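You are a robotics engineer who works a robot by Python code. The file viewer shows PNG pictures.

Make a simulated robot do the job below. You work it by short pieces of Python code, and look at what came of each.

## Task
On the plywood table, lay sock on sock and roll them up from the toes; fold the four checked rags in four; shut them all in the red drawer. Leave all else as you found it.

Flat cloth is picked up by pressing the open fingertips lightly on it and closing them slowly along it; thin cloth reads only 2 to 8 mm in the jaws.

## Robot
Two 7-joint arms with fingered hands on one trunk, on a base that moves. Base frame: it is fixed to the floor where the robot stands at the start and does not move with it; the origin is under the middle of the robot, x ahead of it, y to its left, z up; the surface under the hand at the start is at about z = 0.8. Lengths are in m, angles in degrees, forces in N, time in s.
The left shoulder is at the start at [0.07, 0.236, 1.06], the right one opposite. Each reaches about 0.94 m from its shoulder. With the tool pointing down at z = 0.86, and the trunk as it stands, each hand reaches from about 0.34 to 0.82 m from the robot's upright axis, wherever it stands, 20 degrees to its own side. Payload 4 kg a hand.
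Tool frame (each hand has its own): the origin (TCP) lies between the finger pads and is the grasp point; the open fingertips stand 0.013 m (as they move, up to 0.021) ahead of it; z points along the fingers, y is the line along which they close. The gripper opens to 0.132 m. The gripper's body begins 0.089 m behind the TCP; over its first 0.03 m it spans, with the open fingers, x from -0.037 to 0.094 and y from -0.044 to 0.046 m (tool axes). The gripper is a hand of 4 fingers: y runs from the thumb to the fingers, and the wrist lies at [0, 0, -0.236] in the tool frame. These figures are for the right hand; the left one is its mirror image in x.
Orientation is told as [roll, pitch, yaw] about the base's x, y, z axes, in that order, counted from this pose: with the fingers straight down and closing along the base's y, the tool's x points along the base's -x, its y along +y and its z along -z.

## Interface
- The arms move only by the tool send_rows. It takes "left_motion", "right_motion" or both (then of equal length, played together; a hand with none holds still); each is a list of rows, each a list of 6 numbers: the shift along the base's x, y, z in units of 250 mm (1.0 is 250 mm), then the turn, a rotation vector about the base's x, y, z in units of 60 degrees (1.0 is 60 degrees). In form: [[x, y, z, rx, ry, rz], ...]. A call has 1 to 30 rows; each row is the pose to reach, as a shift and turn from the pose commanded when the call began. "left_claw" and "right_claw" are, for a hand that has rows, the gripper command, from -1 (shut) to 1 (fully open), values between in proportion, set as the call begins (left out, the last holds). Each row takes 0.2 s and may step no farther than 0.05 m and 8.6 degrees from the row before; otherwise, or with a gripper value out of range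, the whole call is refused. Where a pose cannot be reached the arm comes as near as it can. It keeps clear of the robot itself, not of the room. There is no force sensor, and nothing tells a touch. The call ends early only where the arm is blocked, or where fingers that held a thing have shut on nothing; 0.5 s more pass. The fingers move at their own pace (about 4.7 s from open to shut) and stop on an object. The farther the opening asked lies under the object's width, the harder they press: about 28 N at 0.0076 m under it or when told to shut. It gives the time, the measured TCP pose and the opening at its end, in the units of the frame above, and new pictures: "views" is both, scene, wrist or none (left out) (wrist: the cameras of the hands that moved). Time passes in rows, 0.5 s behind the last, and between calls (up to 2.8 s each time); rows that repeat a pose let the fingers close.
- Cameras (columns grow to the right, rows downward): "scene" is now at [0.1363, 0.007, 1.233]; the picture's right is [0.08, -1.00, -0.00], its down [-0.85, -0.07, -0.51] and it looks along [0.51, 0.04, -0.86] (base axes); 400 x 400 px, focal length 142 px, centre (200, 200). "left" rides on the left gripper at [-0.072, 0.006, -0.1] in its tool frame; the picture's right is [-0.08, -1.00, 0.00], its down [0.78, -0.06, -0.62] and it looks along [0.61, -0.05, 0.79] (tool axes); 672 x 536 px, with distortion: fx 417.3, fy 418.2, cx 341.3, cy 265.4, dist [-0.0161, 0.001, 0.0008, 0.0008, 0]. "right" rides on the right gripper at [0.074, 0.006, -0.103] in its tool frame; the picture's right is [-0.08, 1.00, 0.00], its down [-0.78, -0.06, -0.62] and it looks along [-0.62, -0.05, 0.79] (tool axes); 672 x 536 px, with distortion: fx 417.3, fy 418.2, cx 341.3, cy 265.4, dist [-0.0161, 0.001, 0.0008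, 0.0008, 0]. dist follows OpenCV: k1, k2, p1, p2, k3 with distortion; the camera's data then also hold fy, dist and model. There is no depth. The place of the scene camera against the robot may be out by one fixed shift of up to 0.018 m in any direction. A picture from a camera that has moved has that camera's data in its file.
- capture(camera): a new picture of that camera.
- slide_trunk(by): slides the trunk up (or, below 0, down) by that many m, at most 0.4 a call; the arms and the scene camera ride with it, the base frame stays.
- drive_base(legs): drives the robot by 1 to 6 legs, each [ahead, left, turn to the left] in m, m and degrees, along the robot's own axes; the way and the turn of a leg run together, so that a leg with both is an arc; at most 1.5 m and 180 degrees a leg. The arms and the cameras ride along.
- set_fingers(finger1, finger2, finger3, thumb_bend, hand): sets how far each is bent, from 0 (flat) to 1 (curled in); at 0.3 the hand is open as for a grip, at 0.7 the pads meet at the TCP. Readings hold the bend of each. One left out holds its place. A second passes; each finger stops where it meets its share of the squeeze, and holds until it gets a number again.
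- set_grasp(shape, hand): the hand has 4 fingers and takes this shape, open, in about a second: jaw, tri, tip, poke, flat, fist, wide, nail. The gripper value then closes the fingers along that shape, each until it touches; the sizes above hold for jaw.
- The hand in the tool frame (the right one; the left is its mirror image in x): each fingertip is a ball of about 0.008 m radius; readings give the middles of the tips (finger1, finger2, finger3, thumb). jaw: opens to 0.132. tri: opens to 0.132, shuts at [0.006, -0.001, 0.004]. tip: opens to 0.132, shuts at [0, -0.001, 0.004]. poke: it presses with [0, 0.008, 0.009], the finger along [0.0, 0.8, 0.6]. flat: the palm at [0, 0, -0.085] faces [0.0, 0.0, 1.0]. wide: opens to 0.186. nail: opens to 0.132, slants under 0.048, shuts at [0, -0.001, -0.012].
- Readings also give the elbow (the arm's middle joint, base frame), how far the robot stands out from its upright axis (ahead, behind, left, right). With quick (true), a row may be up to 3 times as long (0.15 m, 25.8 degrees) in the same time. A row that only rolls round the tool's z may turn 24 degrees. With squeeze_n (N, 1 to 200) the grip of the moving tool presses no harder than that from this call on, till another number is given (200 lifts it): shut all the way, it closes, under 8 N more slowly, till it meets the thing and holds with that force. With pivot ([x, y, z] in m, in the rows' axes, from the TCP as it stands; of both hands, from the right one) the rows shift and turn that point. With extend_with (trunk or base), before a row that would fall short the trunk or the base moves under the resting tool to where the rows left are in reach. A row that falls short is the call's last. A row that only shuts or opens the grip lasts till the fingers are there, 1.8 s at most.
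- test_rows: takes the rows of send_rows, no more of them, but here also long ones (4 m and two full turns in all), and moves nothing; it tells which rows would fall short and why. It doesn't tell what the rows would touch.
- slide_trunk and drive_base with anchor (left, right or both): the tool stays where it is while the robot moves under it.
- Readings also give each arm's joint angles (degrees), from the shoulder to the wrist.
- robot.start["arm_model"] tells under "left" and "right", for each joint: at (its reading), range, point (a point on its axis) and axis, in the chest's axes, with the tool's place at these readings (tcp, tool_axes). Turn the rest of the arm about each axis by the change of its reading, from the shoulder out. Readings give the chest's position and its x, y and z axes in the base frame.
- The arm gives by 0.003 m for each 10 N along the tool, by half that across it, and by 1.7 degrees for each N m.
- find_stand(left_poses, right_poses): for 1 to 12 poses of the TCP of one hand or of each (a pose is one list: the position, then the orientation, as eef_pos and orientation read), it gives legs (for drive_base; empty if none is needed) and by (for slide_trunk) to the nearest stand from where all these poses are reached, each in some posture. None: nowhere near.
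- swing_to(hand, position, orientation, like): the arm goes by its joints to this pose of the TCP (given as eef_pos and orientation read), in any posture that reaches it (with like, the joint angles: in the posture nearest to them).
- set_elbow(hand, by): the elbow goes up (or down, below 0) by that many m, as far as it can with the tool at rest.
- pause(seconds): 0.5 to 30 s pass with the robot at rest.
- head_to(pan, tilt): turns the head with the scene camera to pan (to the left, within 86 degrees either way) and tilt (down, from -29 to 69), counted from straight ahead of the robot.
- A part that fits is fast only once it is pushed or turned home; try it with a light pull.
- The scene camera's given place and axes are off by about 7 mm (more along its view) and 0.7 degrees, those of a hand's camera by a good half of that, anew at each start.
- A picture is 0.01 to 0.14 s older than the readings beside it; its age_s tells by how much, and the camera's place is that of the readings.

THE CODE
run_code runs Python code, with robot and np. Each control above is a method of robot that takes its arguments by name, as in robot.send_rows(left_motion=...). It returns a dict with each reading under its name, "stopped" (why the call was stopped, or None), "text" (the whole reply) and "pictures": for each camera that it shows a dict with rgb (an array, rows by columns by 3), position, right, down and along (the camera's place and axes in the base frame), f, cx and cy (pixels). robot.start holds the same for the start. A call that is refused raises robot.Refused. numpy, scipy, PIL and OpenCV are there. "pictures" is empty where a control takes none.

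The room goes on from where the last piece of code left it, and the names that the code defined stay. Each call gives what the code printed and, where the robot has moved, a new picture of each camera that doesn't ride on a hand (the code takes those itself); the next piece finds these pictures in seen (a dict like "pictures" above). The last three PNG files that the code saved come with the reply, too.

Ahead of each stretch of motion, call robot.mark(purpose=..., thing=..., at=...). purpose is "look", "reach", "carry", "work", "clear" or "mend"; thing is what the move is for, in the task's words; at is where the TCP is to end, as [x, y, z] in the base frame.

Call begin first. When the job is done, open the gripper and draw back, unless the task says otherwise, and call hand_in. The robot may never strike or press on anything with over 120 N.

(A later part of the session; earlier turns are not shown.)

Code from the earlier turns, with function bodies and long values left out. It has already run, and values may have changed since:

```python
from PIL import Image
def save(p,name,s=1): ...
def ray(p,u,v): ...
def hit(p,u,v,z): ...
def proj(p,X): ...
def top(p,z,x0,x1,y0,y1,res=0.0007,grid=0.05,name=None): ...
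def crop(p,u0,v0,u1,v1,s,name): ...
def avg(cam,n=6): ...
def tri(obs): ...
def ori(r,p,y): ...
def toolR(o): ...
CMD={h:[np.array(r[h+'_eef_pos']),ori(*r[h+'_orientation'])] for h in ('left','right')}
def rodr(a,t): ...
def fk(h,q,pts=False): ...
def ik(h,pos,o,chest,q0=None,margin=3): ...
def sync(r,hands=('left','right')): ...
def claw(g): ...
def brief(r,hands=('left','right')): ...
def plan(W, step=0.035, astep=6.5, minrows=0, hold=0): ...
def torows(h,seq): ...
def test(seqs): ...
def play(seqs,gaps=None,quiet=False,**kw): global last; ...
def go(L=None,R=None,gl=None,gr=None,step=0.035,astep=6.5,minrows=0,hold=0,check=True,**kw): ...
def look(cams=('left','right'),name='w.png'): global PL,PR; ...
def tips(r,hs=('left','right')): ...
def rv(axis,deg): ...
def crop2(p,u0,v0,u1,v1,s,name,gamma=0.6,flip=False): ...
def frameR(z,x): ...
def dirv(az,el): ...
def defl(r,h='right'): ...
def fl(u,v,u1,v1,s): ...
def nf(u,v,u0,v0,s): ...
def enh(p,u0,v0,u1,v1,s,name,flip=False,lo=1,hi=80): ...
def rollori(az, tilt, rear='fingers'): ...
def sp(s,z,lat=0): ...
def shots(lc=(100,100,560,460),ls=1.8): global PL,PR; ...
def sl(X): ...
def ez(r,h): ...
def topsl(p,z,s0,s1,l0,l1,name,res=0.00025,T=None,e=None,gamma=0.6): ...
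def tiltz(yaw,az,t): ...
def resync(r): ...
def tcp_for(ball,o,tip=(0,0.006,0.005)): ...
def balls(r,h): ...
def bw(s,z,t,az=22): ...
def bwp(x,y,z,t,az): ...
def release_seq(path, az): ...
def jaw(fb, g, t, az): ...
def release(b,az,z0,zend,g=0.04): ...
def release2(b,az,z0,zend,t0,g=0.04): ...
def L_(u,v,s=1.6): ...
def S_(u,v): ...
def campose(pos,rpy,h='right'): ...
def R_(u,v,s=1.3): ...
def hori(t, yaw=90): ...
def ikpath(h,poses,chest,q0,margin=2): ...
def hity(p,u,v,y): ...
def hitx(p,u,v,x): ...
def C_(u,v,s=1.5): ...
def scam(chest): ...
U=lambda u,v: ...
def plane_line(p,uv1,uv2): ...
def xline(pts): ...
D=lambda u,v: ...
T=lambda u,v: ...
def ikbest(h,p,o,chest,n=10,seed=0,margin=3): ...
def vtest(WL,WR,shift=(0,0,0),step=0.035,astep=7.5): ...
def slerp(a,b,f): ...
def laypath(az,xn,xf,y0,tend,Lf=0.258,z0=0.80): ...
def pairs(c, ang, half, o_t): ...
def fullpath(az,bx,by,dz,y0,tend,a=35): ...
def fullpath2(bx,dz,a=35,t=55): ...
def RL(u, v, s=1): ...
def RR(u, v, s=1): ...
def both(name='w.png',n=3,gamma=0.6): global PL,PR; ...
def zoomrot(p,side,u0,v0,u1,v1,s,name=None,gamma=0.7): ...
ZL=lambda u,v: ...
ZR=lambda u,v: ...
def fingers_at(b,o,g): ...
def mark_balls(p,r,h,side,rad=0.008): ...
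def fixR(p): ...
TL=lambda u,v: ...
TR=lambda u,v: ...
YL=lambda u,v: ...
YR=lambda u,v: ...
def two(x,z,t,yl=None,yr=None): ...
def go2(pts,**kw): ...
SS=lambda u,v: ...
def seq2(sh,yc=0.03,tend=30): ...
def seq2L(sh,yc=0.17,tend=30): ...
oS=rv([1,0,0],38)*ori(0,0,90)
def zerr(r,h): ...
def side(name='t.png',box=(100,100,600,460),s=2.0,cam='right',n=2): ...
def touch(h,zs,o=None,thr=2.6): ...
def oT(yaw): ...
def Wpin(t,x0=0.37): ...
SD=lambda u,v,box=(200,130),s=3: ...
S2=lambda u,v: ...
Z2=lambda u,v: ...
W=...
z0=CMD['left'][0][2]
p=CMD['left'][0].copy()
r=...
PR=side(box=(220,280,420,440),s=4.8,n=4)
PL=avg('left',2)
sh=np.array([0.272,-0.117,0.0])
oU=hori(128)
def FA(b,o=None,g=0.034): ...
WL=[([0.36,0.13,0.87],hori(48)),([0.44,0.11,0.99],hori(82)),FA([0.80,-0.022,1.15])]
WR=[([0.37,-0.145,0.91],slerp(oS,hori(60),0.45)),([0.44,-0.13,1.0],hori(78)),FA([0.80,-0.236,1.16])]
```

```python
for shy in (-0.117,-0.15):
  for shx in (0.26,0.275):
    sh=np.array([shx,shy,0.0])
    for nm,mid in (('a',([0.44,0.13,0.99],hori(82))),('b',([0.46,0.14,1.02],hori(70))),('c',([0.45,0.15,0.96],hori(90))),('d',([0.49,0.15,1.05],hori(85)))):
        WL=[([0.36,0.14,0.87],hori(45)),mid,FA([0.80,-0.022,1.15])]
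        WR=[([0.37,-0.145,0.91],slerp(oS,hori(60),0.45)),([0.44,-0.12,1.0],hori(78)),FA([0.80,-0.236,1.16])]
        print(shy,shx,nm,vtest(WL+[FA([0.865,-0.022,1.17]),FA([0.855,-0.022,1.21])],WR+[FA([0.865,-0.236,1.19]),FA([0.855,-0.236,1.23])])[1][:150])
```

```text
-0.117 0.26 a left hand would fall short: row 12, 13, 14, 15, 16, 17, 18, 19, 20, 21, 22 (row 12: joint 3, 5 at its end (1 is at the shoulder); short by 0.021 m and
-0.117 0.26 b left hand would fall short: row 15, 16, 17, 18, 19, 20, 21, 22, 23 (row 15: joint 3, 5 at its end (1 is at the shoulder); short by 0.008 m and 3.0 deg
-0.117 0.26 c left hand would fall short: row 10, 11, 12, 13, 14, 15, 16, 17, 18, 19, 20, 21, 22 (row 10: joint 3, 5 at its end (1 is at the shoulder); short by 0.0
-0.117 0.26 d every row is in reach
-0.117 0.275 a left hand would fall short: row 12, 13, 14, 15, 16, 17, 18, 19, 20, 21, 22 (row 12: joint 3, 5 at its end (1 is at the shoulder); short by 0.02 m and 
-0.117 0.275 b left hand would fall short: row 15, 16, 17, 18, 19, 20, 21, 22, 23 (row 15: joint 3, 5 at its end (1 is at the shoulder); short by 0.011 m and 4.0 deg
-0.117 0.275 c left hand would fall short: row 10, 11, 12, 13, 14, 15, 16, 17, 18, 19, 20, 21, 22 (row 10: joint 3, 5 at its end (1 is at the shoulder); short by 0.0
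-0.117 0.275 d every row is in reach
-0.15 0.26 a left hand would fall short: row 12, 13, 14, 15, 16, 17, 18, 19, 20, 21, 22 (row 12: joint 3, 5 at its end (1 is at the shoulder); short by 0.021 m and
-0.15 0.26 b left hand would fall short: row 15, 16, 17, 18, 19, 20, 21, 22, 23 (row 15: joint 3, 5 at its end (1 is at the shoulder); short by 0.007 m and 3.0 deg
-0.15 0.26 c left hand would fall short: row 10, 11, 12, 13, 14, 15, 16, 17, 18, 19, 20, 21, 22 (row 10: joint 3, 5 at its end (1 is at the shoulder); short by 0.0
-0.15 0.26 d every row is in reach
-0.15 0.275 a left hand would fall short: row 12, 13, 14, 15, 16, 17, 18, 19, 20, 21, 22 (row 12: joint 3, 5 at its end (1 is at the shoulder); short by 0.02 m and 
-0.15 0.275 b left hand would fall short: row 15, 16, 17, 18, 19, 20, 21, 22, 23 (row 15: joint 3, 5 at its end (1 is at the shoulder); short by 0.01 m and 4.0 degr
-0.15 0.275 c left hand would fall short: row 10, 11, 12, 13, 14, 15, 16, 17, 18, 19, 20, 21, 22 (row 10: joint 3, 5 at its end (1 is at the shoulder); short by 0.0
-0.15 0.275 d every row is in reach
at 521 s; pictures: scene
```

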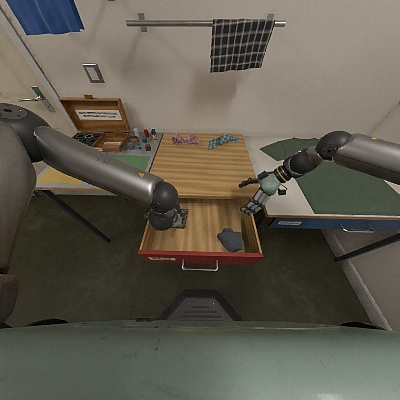

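```python
sh=np.array([0.265,-0.13,0.0])
robot.mark(purpose='reach',thing='dark checked rag: lower corners',at=[0.78,-0.236,1.18])
WL=[([0.36,0.14,0.87],hori(45)),([0.49,0.15,1.05],hori(85)),FA([0.80,-0.022,1.15])]
WR=[([0.37,-0.145,0.91],slerp(oS,hori(60),0.45)),([0.47,-0.13,1.04],hori(82)),FA([0.80,-0.236,1.16])]
r=go(L=WL,R=WR,gl=0.034,gr=0.034,step=0.035,astep=7)
both(); PL1,PR1=PL,fixR(PR)
```

```text
left [0.5143 0.1074 1.1686] [-128.4, 0.2, 90.2] err [-1.4 -0.6  2. ] gap 0.0344 q [109.6, 12.3, -127.9, 99.7, -62.3, -115.4, 10.4]
right [ 0.5145 -0.105   1.1781] [-127.9, 0.1, 90.0] err [-1.2  1.   1.5] gap 0.0347 q [122.1, 11.6, -146.3, 107.0, -40.8, -110.2, 5.6]
at 526 s; pictures: scene, w.png
```

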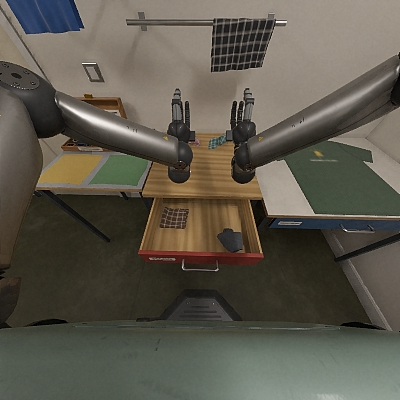

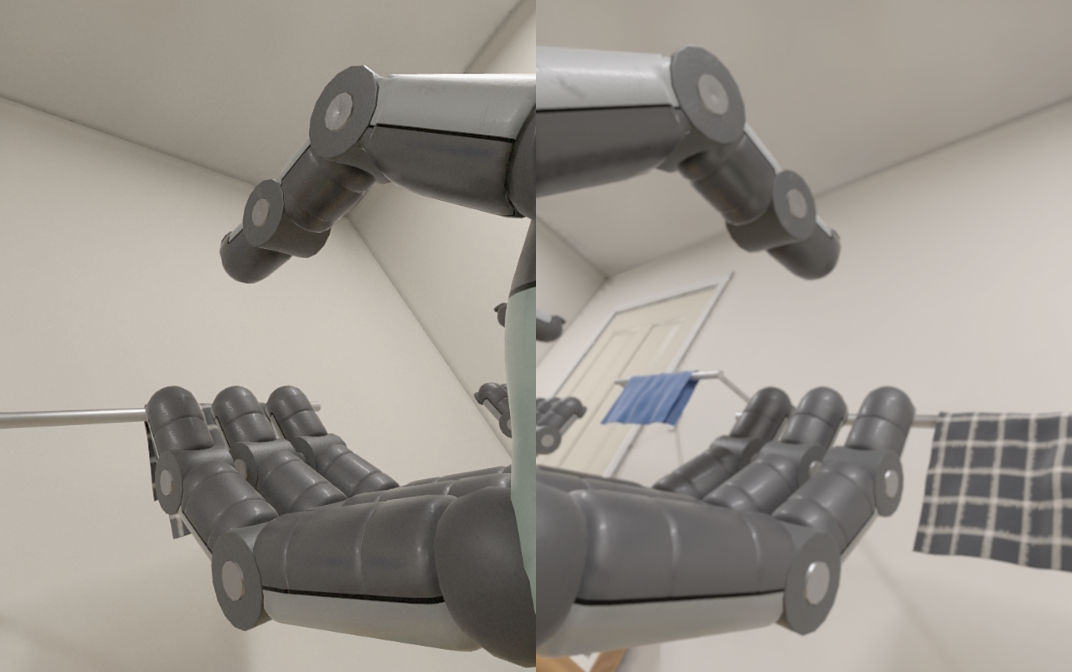

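```python
r=robot.drive_base(legs=[[0.265,-0.13,0]]); last=r
resync(r); brief(r); print(r['robot x, y, heading'],r['chest position'],r['stopped'])
both(); PL2,PR2f=PL,fixR(PR)
zoomrot(PL,'L',60,130,460,450,2.6,'t.png',gamma=0.5); zoomrot(PR,'R',60,130,460,450,2.6,'s.png',gamma=0.5)
AL=lambda u,v:RL(60+(u+.5)/2.6-.5,130+(v+.5)/2.6-.5)
AR=lambda u,v:RR(60+(u+.5)/2.6-.5,130+(v+.5)/2.6-.5)
```

```text
left [ 0.7774 -0.0266  1.1676] [-128.2, 0.1, 89.9] err [-1.5  0.   1.2] gap 0.0344 q [109.6, 12.2, -128.0, 99.6, -62.4, -115.2, 10.6]
right [ 0.7762 -0.2399  1.1773] [-127.9, 0.2, 89.7] err [-1.5  0.   1.2] gap 0.0347 q [122.1, 11.6, -146.4, 106.9, -40.8, -110.2, 5.6]
[0.0804, -0.0995, 0.1] [0.0857, -0.1025, 1.1546] None
at 528 s; pictures: scene, w.png, t.png, s.png
```

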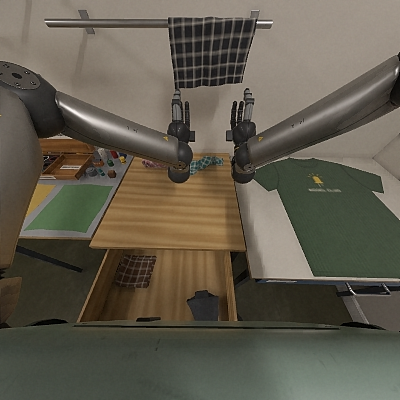

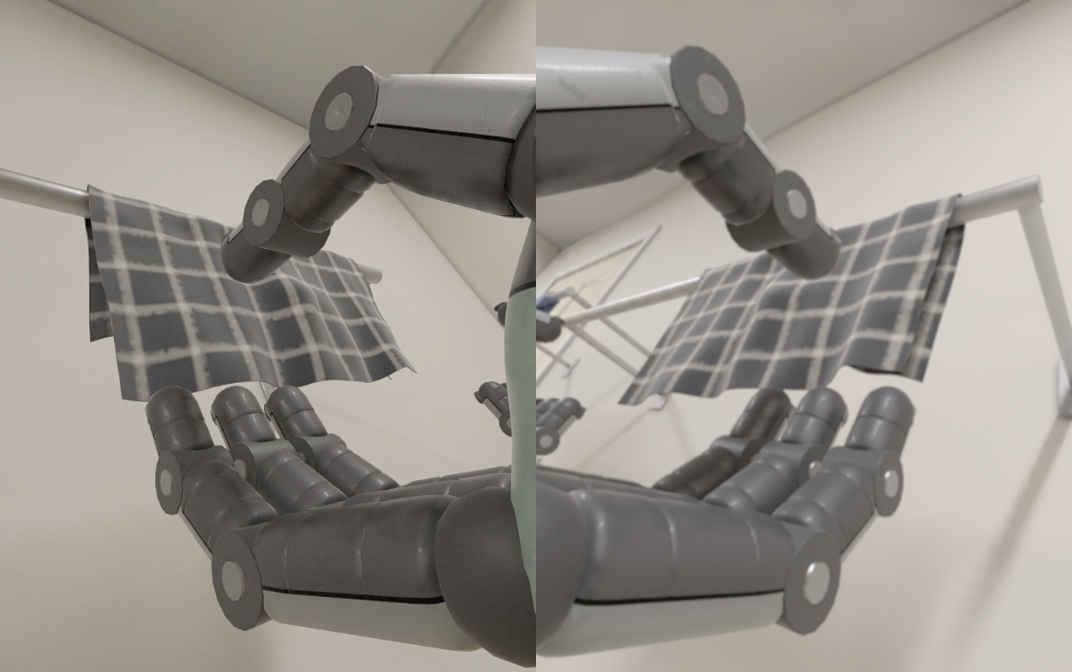

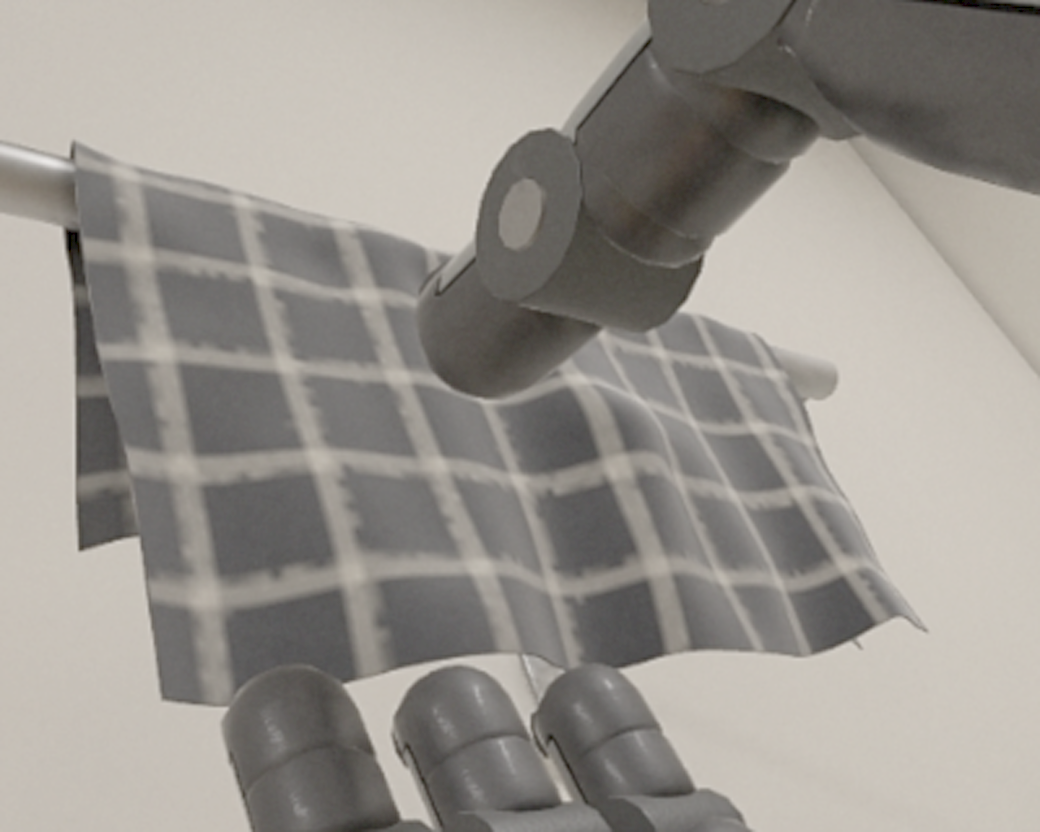

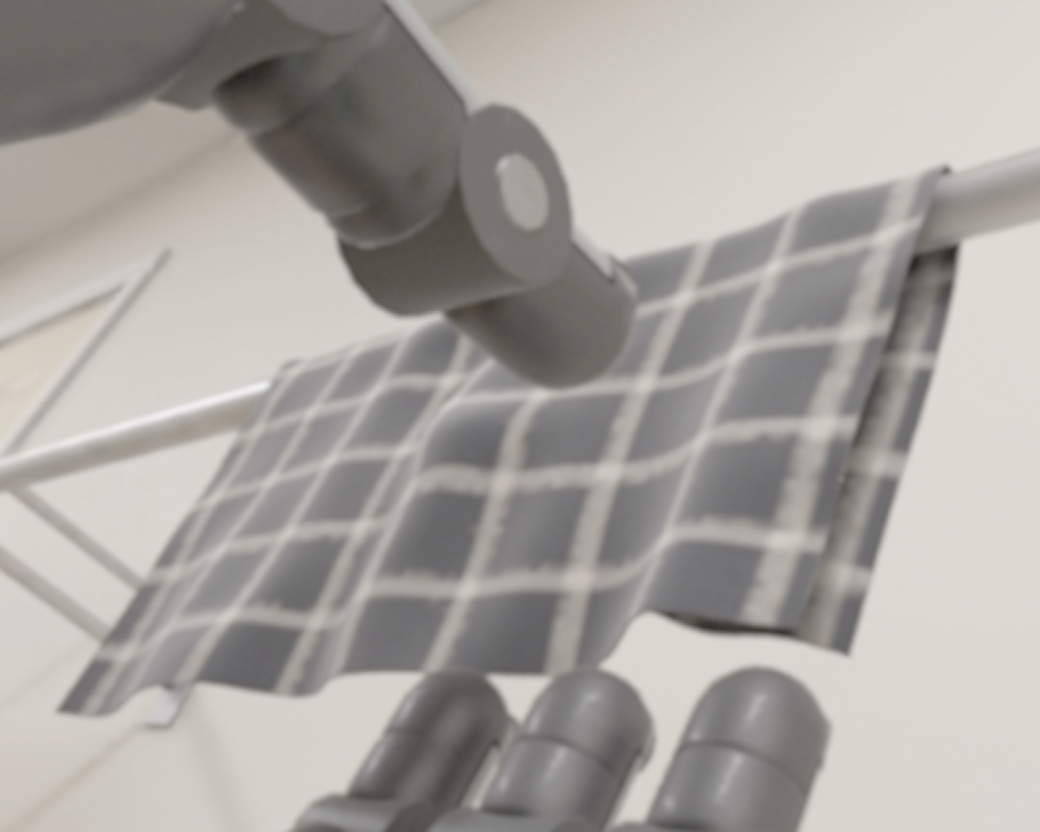

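```python
pts={'front L corner':((163,698),(58,711)),'front R corner':((928,631),(795,631)),'back R corner':((862,649),(851,655)),
'L x1':((203,599),(119,650)),'L x2':((353,572),(176,623)),'L x3':((481,565),(231,614)),
'R x1':((872,570),(781,538)),'R x2':((852,566),(662,548)),'R x3':((785,589),(579,579)),'R x4':((716,574),(466,587)),'hem R2':((880,620),(635,620)),'hem R3':((808,655),(560,673)),'top L':((73,142),(288,362)),'top R':((760,335),(948,167))}
for k,(a,b) in pts.items(): print(k,tri([(PL2,*AL(*a)),(PR2f,*AR(*b))]))
for x in (0.845,0.85,0.855,0.86): print(x,'L',hitx(PL2,*AL(163,698),x),'R',hitx(PR2f,*AR(795,631),x))
for x in (0.86,0.87,0.88): print(x,'backL',hitx(PL2,*AL(79,549),x),'backR',hitx(PR2f,*AR(851,655),x))
print('L corner right cam x2',tri([(PR2f,*AR(58,711)),(PR1,*RR(914-536,550))]))
```

```text
front L corner (array([ 0.8428, -0.0128,  1.1866]), [array([5.5, 0.1]), array([2.8, 0.2])])
front R corner (array([ 0.8432, -0.2367,  1.2059]), [array([ 5.1, -0. ]), array([ 8.6, -0.4])])
back R corner (array([ 0.8647, -0.2371,  1.2144]), [array([ 5.7, -0.1]), array([ 9.2, -0.4])])
L x1 (array([ 0.8441, -0.0233,  1.2072]), [array([7. , 0.4]), array([ 4. , -0.1])])
L x2 (array([ 0.8407, -0.0516,  1.2128]), [array([7.4, 0.5]), array([ 4.9, -0.2])])
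L x3 (array([ 0.838 , -0.0791,  1.2136]), [array([5.7, 0.4]), array([ 4.3, -0.3])])
R x1 (array([ 0.8438, -0.2288,  1.2275]), [array([5. , 0.4]), array([ 7.8, -0.7])])
R x2 (array([ 0.8376, -0.2079,  1.2225]), [array([4.9, 0.4]), array([ 6.9, -0.6])])
R x3 (array([ 0.8446, -0.1847,  1.2202]), [array([7. , 0.4]), array([ 8.9, -0.6])])
R x4 (array([ 0.8421, -0.1552,  1.2199]), [array([5.5, 0.3]), array([ 6. , -0.5])])
hem R2 (array([ 0.8382, -0.2071,  1.2056]), [array([5.7, 0.1]), array([ 8.2, -0.4])])
hem R3 (array([ 0.849 , -0.1844,  1.2012]), [array([ 5.7, -0.2]), array([ 7.3, -0.1])])
top L (array([ 0.8435, -0.015 ,  1.33  ]), [array([4.9, 0.9]), array([ 2.9, -1. ])])
top R (array([ 0.8415, -0.2467,  1.3298]), [array([4.4, 1.4]), array([ 7.2, -1.3])])
0.845 L [ 0.845      -0.01331499  1.18539401] R [ 0.845      -0.23444002  1.21176447]
0.85 L [ 0.85       -0.0153898   1.18833354] R [ 0.85      -0.2315701  1.2152882]
0.855 L [ 0.855      -0.01746461  1.19127306] R [ 0.855      -0.22870018  1.21881193]
0.86 L [ 0.86       -0.01953942  1.19421258] R [ 0.86       -0.22583027  1.22233565]
0.86 backL [ 0.86       -0.0092438   1.22473333] backR [ 0.86       -0.23827243  1.21659862]
0.87 backL [ 0.87       -0.01274055  1.23254774] backR [ 0.87       -0.2333105   1.22328739]
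0.88 backL [ 0.88       -0.0162373   1.24036216] backR [ 0.88       -0.22834856  1.22997616]
L corner right cam x2 (array([ 0.8439, -0.0079,  1.1911]), [array([-1.7, -1.1]), array([1.5, 0.5])])
at 528 s; pictures: none, as the robot has not moved
```

```python
oU=hori(130)
yL,yR=-0.029,-0.219
r=go(L=[fingers_at([0.83,yL,1.153],hori(129),0.034),fingers_at([0.860,yL,1.160],oU,0.034)],R=[fingers_at([0.825,yR,1.175],hori(129),0.034),fingers_at([0.853,yR,1.187],oU,0.034)],step=0.013)
both(); PRf=fixR(PR)
a=zoomrot(PL,'L',60,200,360,480,2.4,gamma=0.5); b=zoomrot(PR,'R',176,200,476,480,2.4,gamma=0.5)
Image.fromarray(np.hstack([a,b])).save('t.png')
```

```text
left [ 0.8374 -0.0292  1.1776] [-129.9, 0.1, 89.8] err [-2.7 -0.2  1.7] gap 0.0344 q [112.2, 1.5, -139.4, 83.8, -62.1, -104.3, 22.6]
right [ 0.831  -0.2188  1.2053] [-130.0, 0.0, 90.1] err [-2.1  0.2  2.4] gap 0.0347 q [120.1, 4.5, -146.1, 91.8, -51.7, -102.2, 18.3]
at 530 s; pictures: scene, w.png, t.png
```

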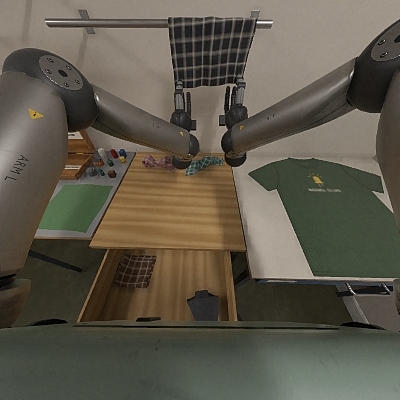

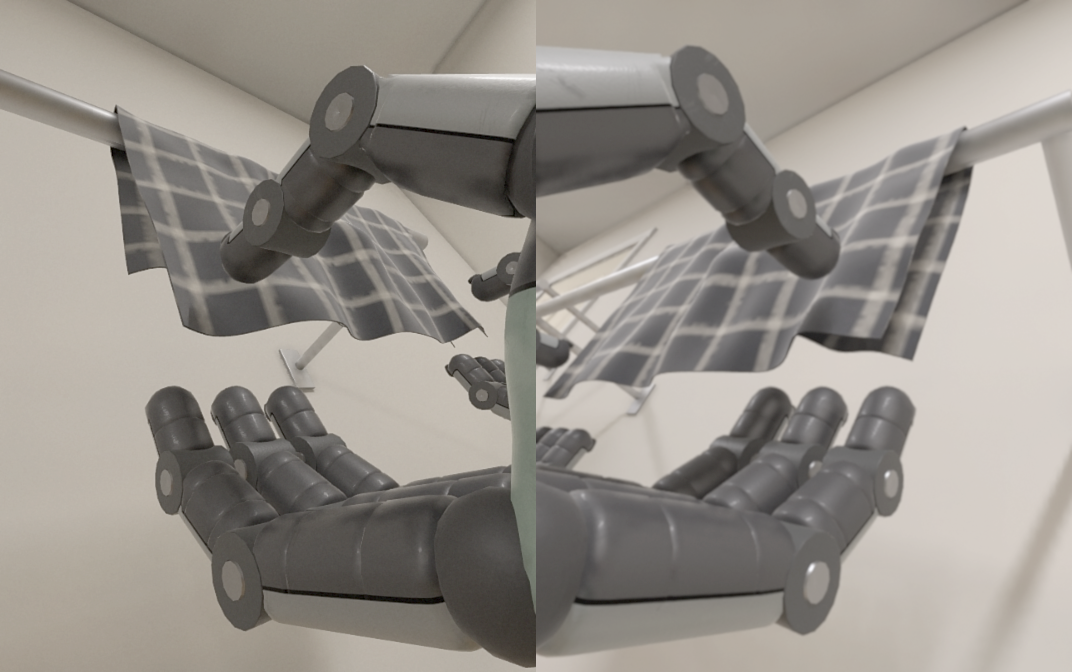

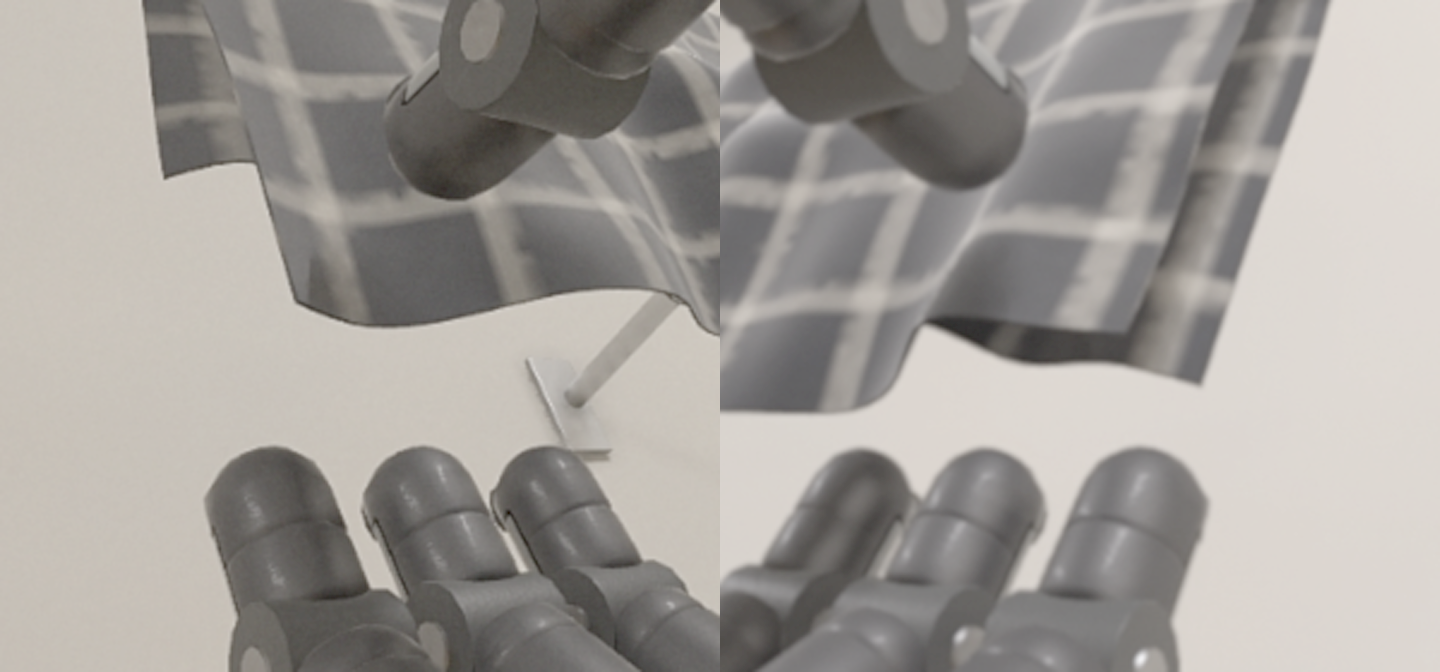

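```python
print('L',tri([(PL,*YL(297,300)),(PL2,*AL(163,698))]),tri([(PL,*YL(322,212)),(PL2,*AL(203,599))]))
print('R',tri([(PRf,*YR(1127,333)),(PR2f,*AR(795,631))]),tri([(PRf,*YR(1110,225)),(PR2f,*AR(781,538))]))
print('Rback',tri([(PRf,*YR(1202,385)),(PR2f,*AR(851,655))]))
print('R 2cam',tri([(PRf,*YR(1127,333)),(PL,*RL(487,336))]),'back',tri([(PRf,*YR(1202,385)),(PL,*RL(455,347))]))
print('R x3',tri([(PRf,*YR(870,298)),(PR2f,*AR(579,579))]))
print(balls(r,'left'),balls(r,'right'))
zoomrot(PL,'L',400,280,536,420,6,'t.png',gamma=0.5)
print([np.round(proj(PL,b)) for b in balls(r,'right')], RL(487,336))
```

```text
L (array([ 0.8485, -0.0147,  1.1875]), [array([-0.1,  0.1]), array([ 0.1, -0.1])]) (array([ 0.8528, -0.0266,  1.2098]), [array([-0. ,  0.1]), array([ 0.1, -0. ])])
R (array([ 0.8353, -0.2408,  1.2053]), [array([1.3, 3. ]), array([-0.9, -2. ])]) (array([ 0.8355, -0.233 ,  1.2256]), [array([0.6, 1.4]), array([-0.4, -1. ])])
Rback (array([ 0.8559, -0.2407,  1.214 ]), [array([0.4, 1.3]), array([-0.3, -0.9])])
R 2cam (array([ 0.8444, -0.2378,  1.2074]), [array([16.4, -2.2]), array([7.6, 0.7])]) back (array([ 0.8657, -0.2376,  1.2153]), [array([15.4, -1.7]), array([7.6, 0.2])])
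R x3 (array([ 0.8441, -0.1827,  1.2267]), [array([1.3, 1.2]), array([-1. , -0.9])])
[[ 0.857  -0.0064  1.161 ]
 [ 0.8569 -0.0295  1.1617]
 [ 0.8577 -0.0522  1.1621]
 [ 0.8231 -0.0297  1.2002]] [[ 0.8511 -0.2415  1.1901]
 [ 0.8504 -0.2185  1.1888]
 [ 0.8512 -0.1963  1.1895]
 [ 0.816  -0.2183  1.2273]]
[array([315., 499.]), array([316., 485.]), array([318., 465.]), array([400., 491.])] (335.0, 487.0)
at 530 s; pictures: t.png
```

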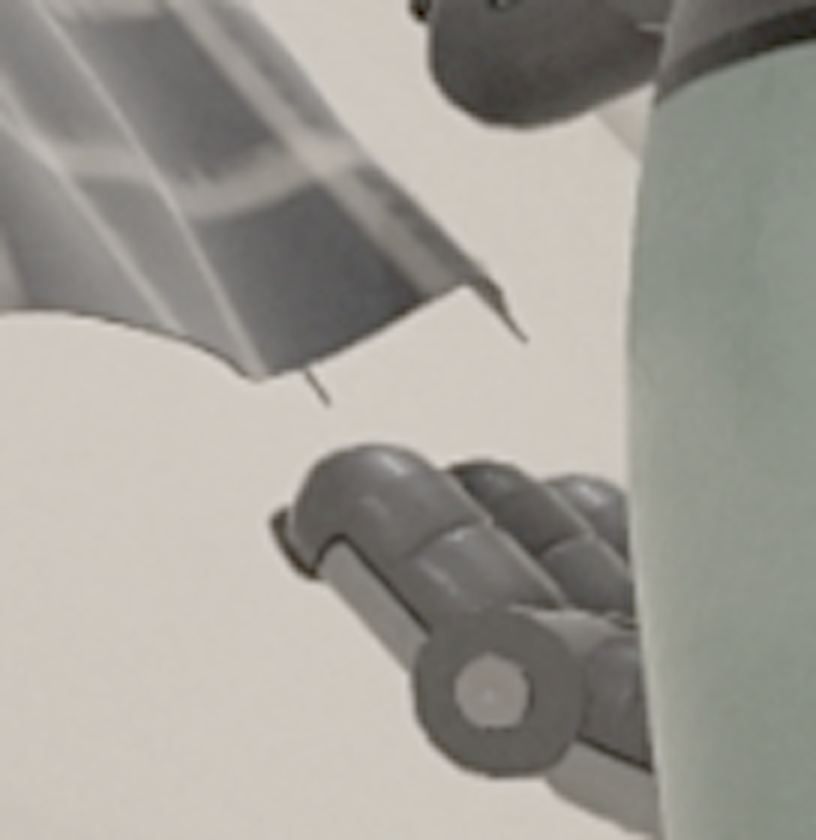

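```python
yL,yR=-0.030,-0.221
WL=[fingers_at([x,yL,z],hori(t),0.034) for x,z,t in [(0.868,1.170,130),(0.867,1.184,130),(0.858,1.191,130),(0.843,1.196,129),(0.815,1.205,127)]]
WR=[fingers_at([x,yR,z],hori(t),0.034) for x,z,t in [(0.854,1.194,130),(0.853,1.202,130),(0.843,1.207,130),(0.830,1.216,129),(0.808,1.228,127)]]
r=go(L=WL,R=WR,step=[0.007,0.006,0.006,0.007,0.008])
both()
a=zoomrot(PL,'L',60,200,360,480,2.4,gamma=0.5); b=zoomrot(PR,'R',176,200,476,480,2.4,gamma=0.5)
Image.fromarray(np.hstack([a,b])).save('t.png')
```

```text
left [ 0.7937 -0.0302  1.2238] [-127.1, 0.2, 90.0] err [-2.3 -0.2  1.8] gap 0.0344 q [117.1, 10.8, -127.9, 98.5, -66.0, -105.9, 13.8]
right [ 0.7874 -0.2207  1.2469] [-127.1, -0.1, 90.0] err [-1.6  0.3  1.9] gap 0.0347 q [127.1, 12.7, -138.2, 105.3, -55.0, -101.8, 12.1]
at 533 s; pictures: scene, w.png, t.png
```

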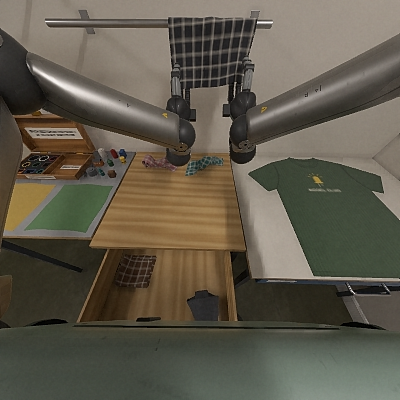

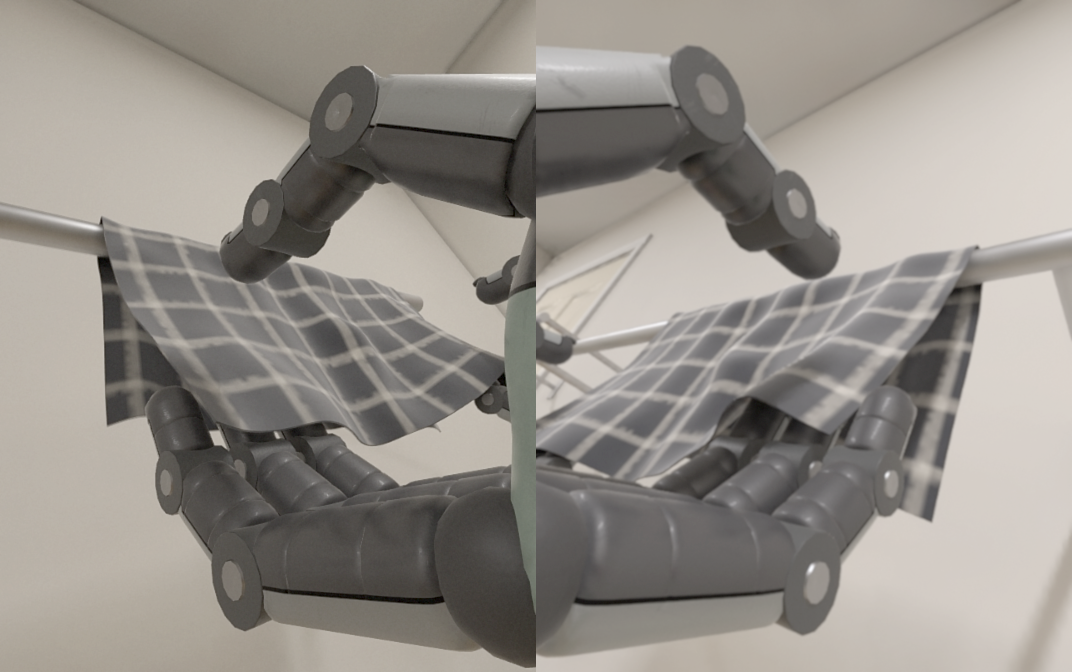

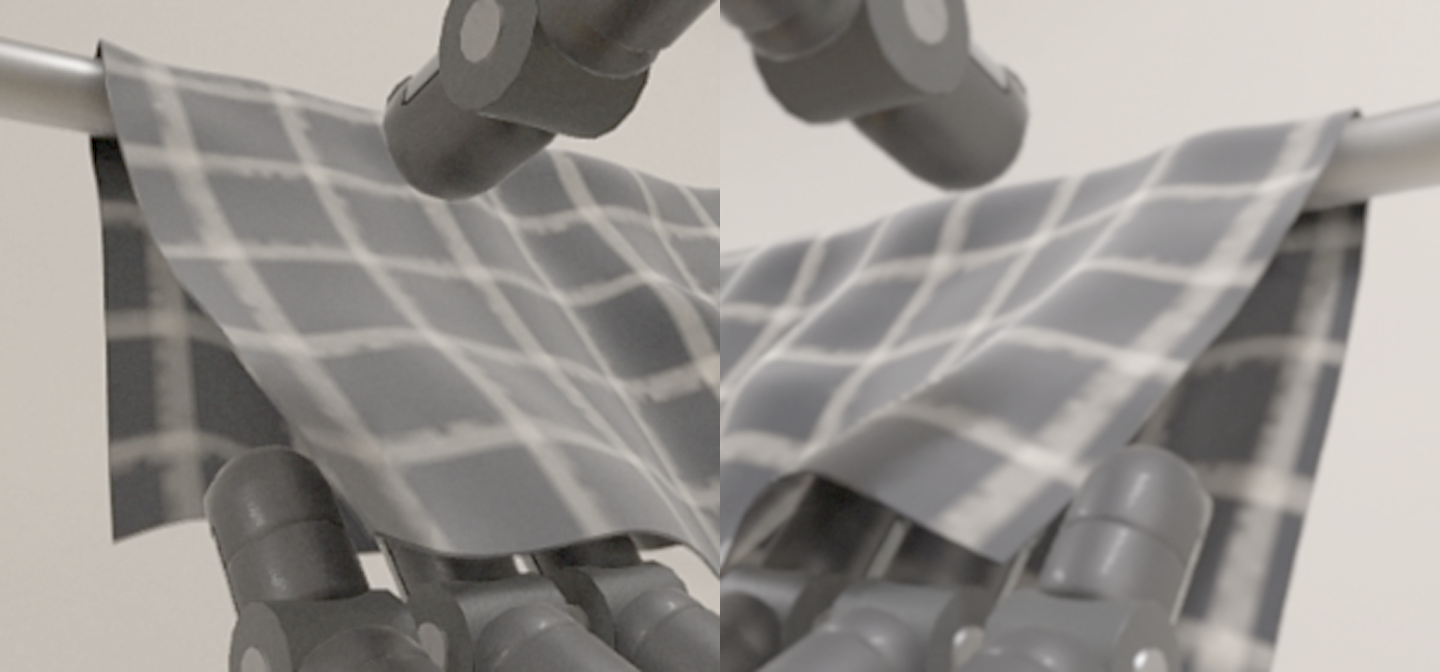

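```python
robot.mark(purpose='work',thing='dark checked rag: pinch the front corners',at=[0.785,-0.221,1.245])
n=9; gs=[0.034,0.029,0.023,0.017,0.012,0.006,0.002,0.002,0.002]
seqL=[];seqR=[]
for k in range(n):
    f=(k+1)/n; o=hori(127-3*f)
    seqL.append(fingers_at([0.815-0.016*f,yL,1.205+0.013*f],o,gs[k]))
    seqR.append(fingers_at([0.808-0.016*f,yR,1.228+0.014*f],o,gs[k]))
r=play({'left':seqL,'right':seqR},{'left':0.0,'right':0.0},squeeze_n=8)
tips(r,['left','right'])
both()
a=zoomrot(PL,'L',60,220,360,520,2.4,gamma=0.5); b=zoomrot(PR,'R',176,220,476,520,2.4,gamma=0.5)
Image.fromarray(np.hstack([a,b])).save('t.png')
```

```text
left [ 0.7862 -0.0299  1.2246] [-124.0, 0.1, 89.9] err [-3.6  0.1  1.9] gap 0.0 q [117.8, 13.0, -125.2, 102.3, -67.0, -103.7, 11.7]
right [ 0.7805 -0.2205  1.2485] [-123.9, -0.1, 90.0] err [-2.3  0.5  1.8] gap 0.0 q [128.6, 14.7, -136.0, 108.7, -56.0, -99.0, 10.4]
   left bend [0.74, 0.68, 0.74, 0.7] tips [[-1.7, 3.4], [9.4, 7.8], [-1.8, 3.4], [-4.9, 5.0]]
   right bend [0.75, 0.68, 0.74, 0.7] tips [[-5.2, 2.9], [9.2, 7.7], [-3.3, 3.9], [-8.1, 4.3]]
at 537 s; pictures: scene, w.png, t.png
```

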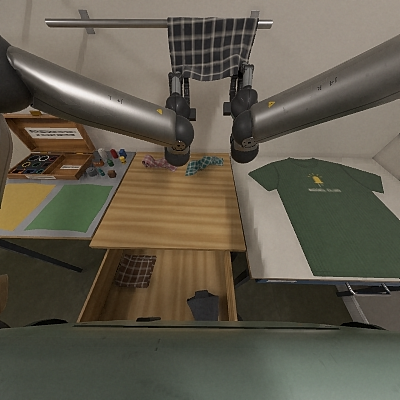

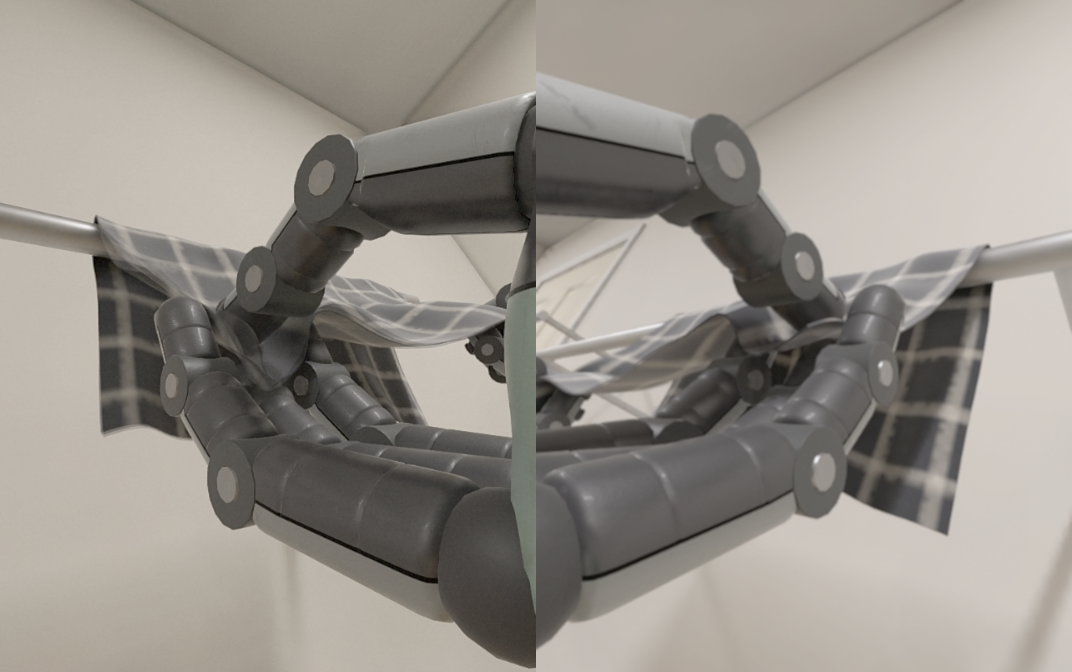

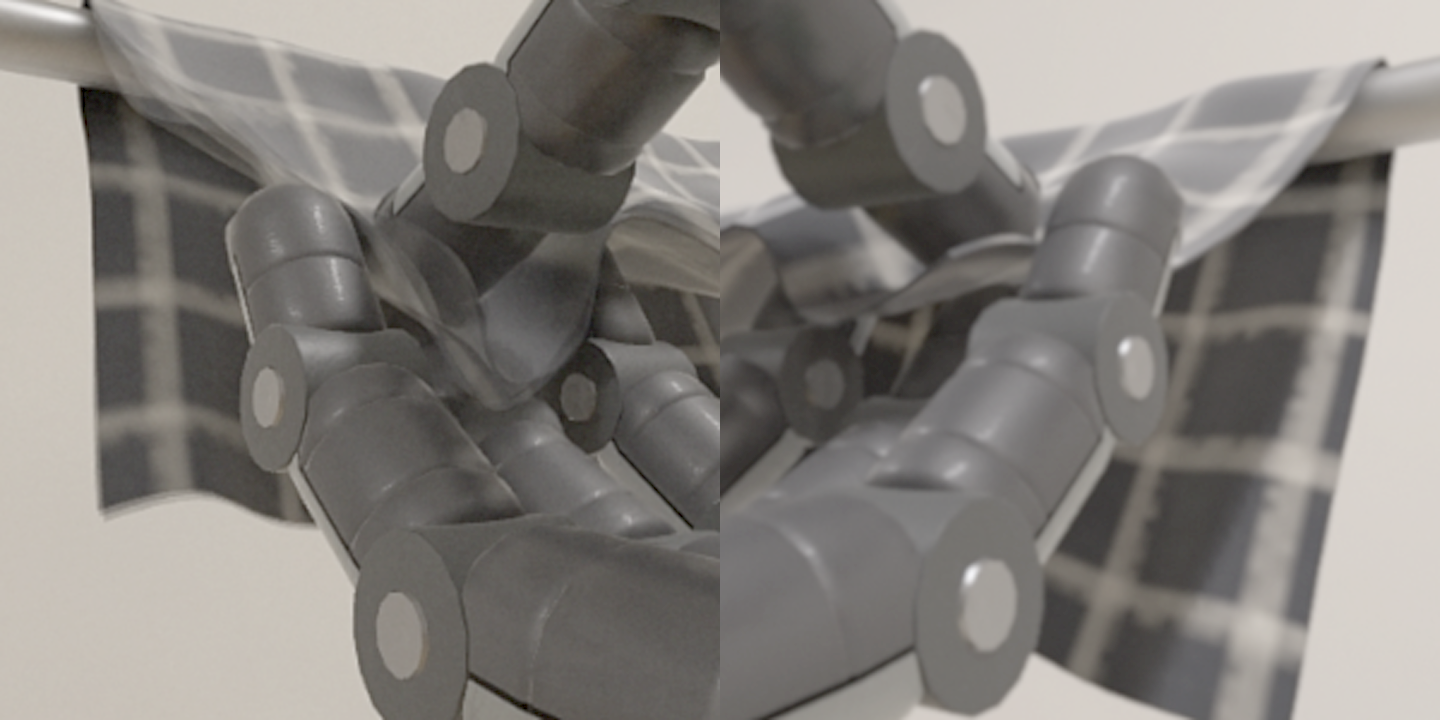

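```python
robot.mark(purpose='carry',thing='dark checked rag off the rail to the table',at=[0.385,-0.08,1.02])
r=go(L=[([0.735,-0.027,1.232],hori(112))],R=[([0.735,-0.225,1.241],hori(112))],step=0.012,astep=4)
both()
```

```text
left [ 0.7323 -0.0268  1.2342] [-112.3, 0.2, 89.8] err [-2.7  0.2  2.2] gap 0.0 q [111.3, 27.7, -102.3, 119.8, -67.0, -97.4, -12.0]
right [ 0.7329 -0.225   1.2427] [-112.1, -0.2, 89.9] err [-2.1  0.   1.7] gap 0.0 q [126.1, 30.0, -118.8, 123.7, -57.7, -91.7, -7.4]
at 540 s; pictures: scene, w.png
```

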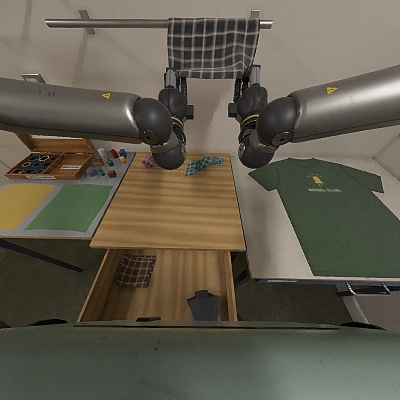

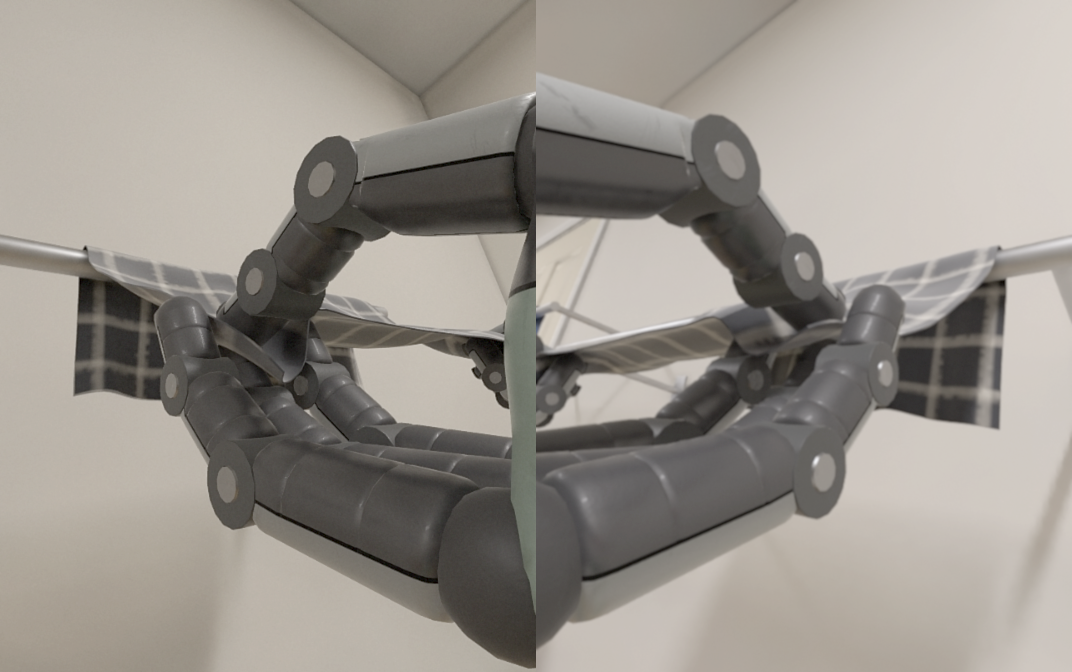

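```python
for bx in (-0.08,-0.12,-0.16,-0.2):
  for t in (40,50):
    sh=np.array([bx-0.082,0,0])
    pts=[(0.50,1.13,80),(0.385,1.05,t),(0.382,1.012,t),(0.46,0.985,t),(0.57,0.915,t),(0.49,0.885,t),(0.44,0.824,45),(0.40,0.835,26)]
    pts[0]=(0.735+sh[0]-0.05,1.15,80)
    WL=[(np.array([x,-0.003,z])-sh,hori(tt)) for x,z,tt in pts]; WR=[(np.array([x,-0.201,z])-sh,hori(tt)) for x,z,tt in pts]
    print(bx,t,vtest(WL,WR,step=0.03,astep=7)[1][:230].replace('\n',' | '))
```

```text
-0.08 40 left hand would fall short: row 8, 9, 10, 11, 12, 13, 14, 15 (row 8: joint 6 at its end (1 is at the shoulder); short by 0.036 m and 7.0 degrees; another posture of the arm reaches the last pose; with extend_with the robot looks f
-0.08 50 left hand would fall short: row 8, 9, 10, 11, 12, 13 (row 8: joint 4, 6 at its end (1 is at the shoulder); short by 0.021 m and 3.0 degrees; another posture of the arm reaches the last pose; with extend_with the robot looks for a 
-0.12 40 left hand would fall short: row 8, 9, 10, 11, 12, 13, 14 (row 8: joint 6 at its end (1 is at the shoulder); short by 0.021 m and 6.0 degrees; another posture of the arm reaches the last pose; with extend_with the robot looks for a
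-0.12 50 left hand would fall short: row 8, 9, 10, 11 (row 8: joint 6 at its end (1 is at the shoulder); short by 0.02 m and 4.0 degrees; another posture of the arm reaches the last pose; with extend_with the robot looks for a place from w
-0.16 40 left hand would fall short: row 8, 9, 10, 11, 12, 13 (row 8: joint 6 at its end (1 is at the shoulder); short by 0.007 m and 3.0 degrees; another posture of the arm reaches the last pose; with extend_with the robot looks for a pla
-0.16 50 left hand would fall short: row 9 (row 9: joint 6 at its end (1 is at the shoulder); short by 0.025 m and 7.0 degrees; another posture of the arm reaches the last pose; with extend_with the robot looks for a place from which the r
-0.2 40 left hand would fall short: row 9, 10, 11, 12 (row 9: joint 6 at its end (1 is at the shoulder); short by 0.012 m and 5.0 degrees; another posture of the arm reaches the last pose; with extend_with the robot looks for a place from
-0.2 50 every row is in reach
at 540 s; pictures: scene
```

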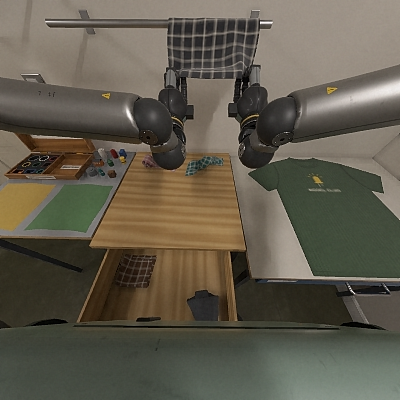

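```python
r=robot.drive_base(legs=[[-0.305,0.0,0]]); last=r
resync(r); brief(r); print(r['robot x, y, heading'],r['chest position'],r['stopped'])
yL,yR=-0.003,-0.202
W=[two(*p) for p in [(0.40,1.12,78),(0.383,1.05,58),(0.382,1.012,58),(0.46,0.985,56),(0.53,0.94,55),(0.575,0.908,55)]]
print(vtest([w[0] for w in W],[w[1] for w in W],step=0.02))
ps=avg('scene',4); save(ps,'s.png',2.0)
```

```text
left [ 0.4265 -0.0273  1.235 ] [-112.2, 0.1, 89.6] err [-1.5  0.   1.2] gap 0.0 q [111.7, 27.5, -102.9, 119.4, -67.2, -96.9, -11.3]
right [ 0.4266 -0.2249  1.244 ] [-112.3, -0.1, 89.7] err [-1.5  0.   1.2] gap 0.0 q [126.4, 29.4, -119.6, 123.2, -57.8, -91.5, -6.6]
[-0.2229, -0.1023, -0.4] [-0.2236, -0.1007, 1.1542] None
(23, 'every row is in reach')
at 543 s; pictures: scene, s.png
```

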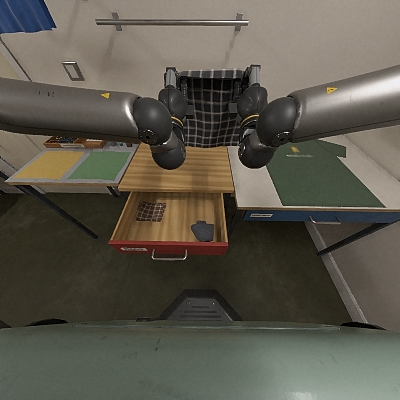

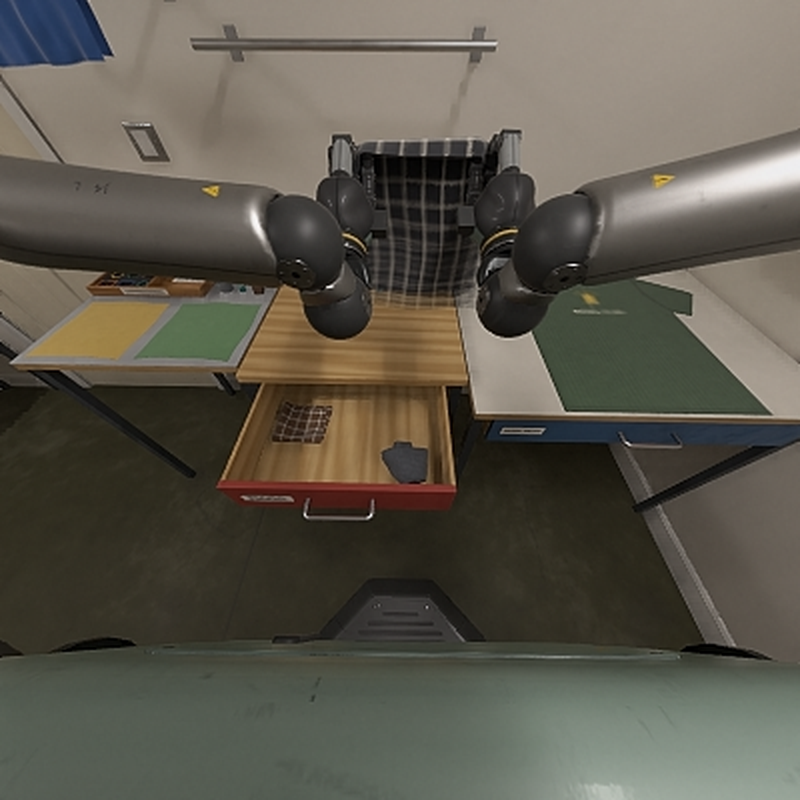

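```python
robot.mark(purpose='work',thing='dark checked rag: lay it and fold in half',at=[0.575,-0.202,0.914])
r=go2([(0.40,1.12,78),(0.383,1.05,58),(0.382,1.012,58),(0.46,0.985,56),(0.53,0.94,55),(0.575,0.908,55)],step=[0.028,0.022,0.015,0.018,0.018,0.014],astep=5.5)
both(); PRf=fixR(PR)
ps=avg('scene',6); crop2(ps,140,125,260,205,8,'s.png',gamma=0.6)
```

```text
left [ 0.5762 -0.0032  0.9081] [-54.8, -0.2, 89.9] err [ 1.2 -0.2  0.1] gap 0.0 q [49.3, 18.0, -41.0, 85.2, -24.7, -67.2, -113.7]
right [ 0.5751 -0.201   0.9145] [-54.8, 0.2, 90.1] err [0.1 1.  0.5] gap 0.0 q [46.8, 14.7, -37.1, 85.6, -19.0, -68.8, -123.6]
at 549 s; pictures: scene, w.png, s.png
```

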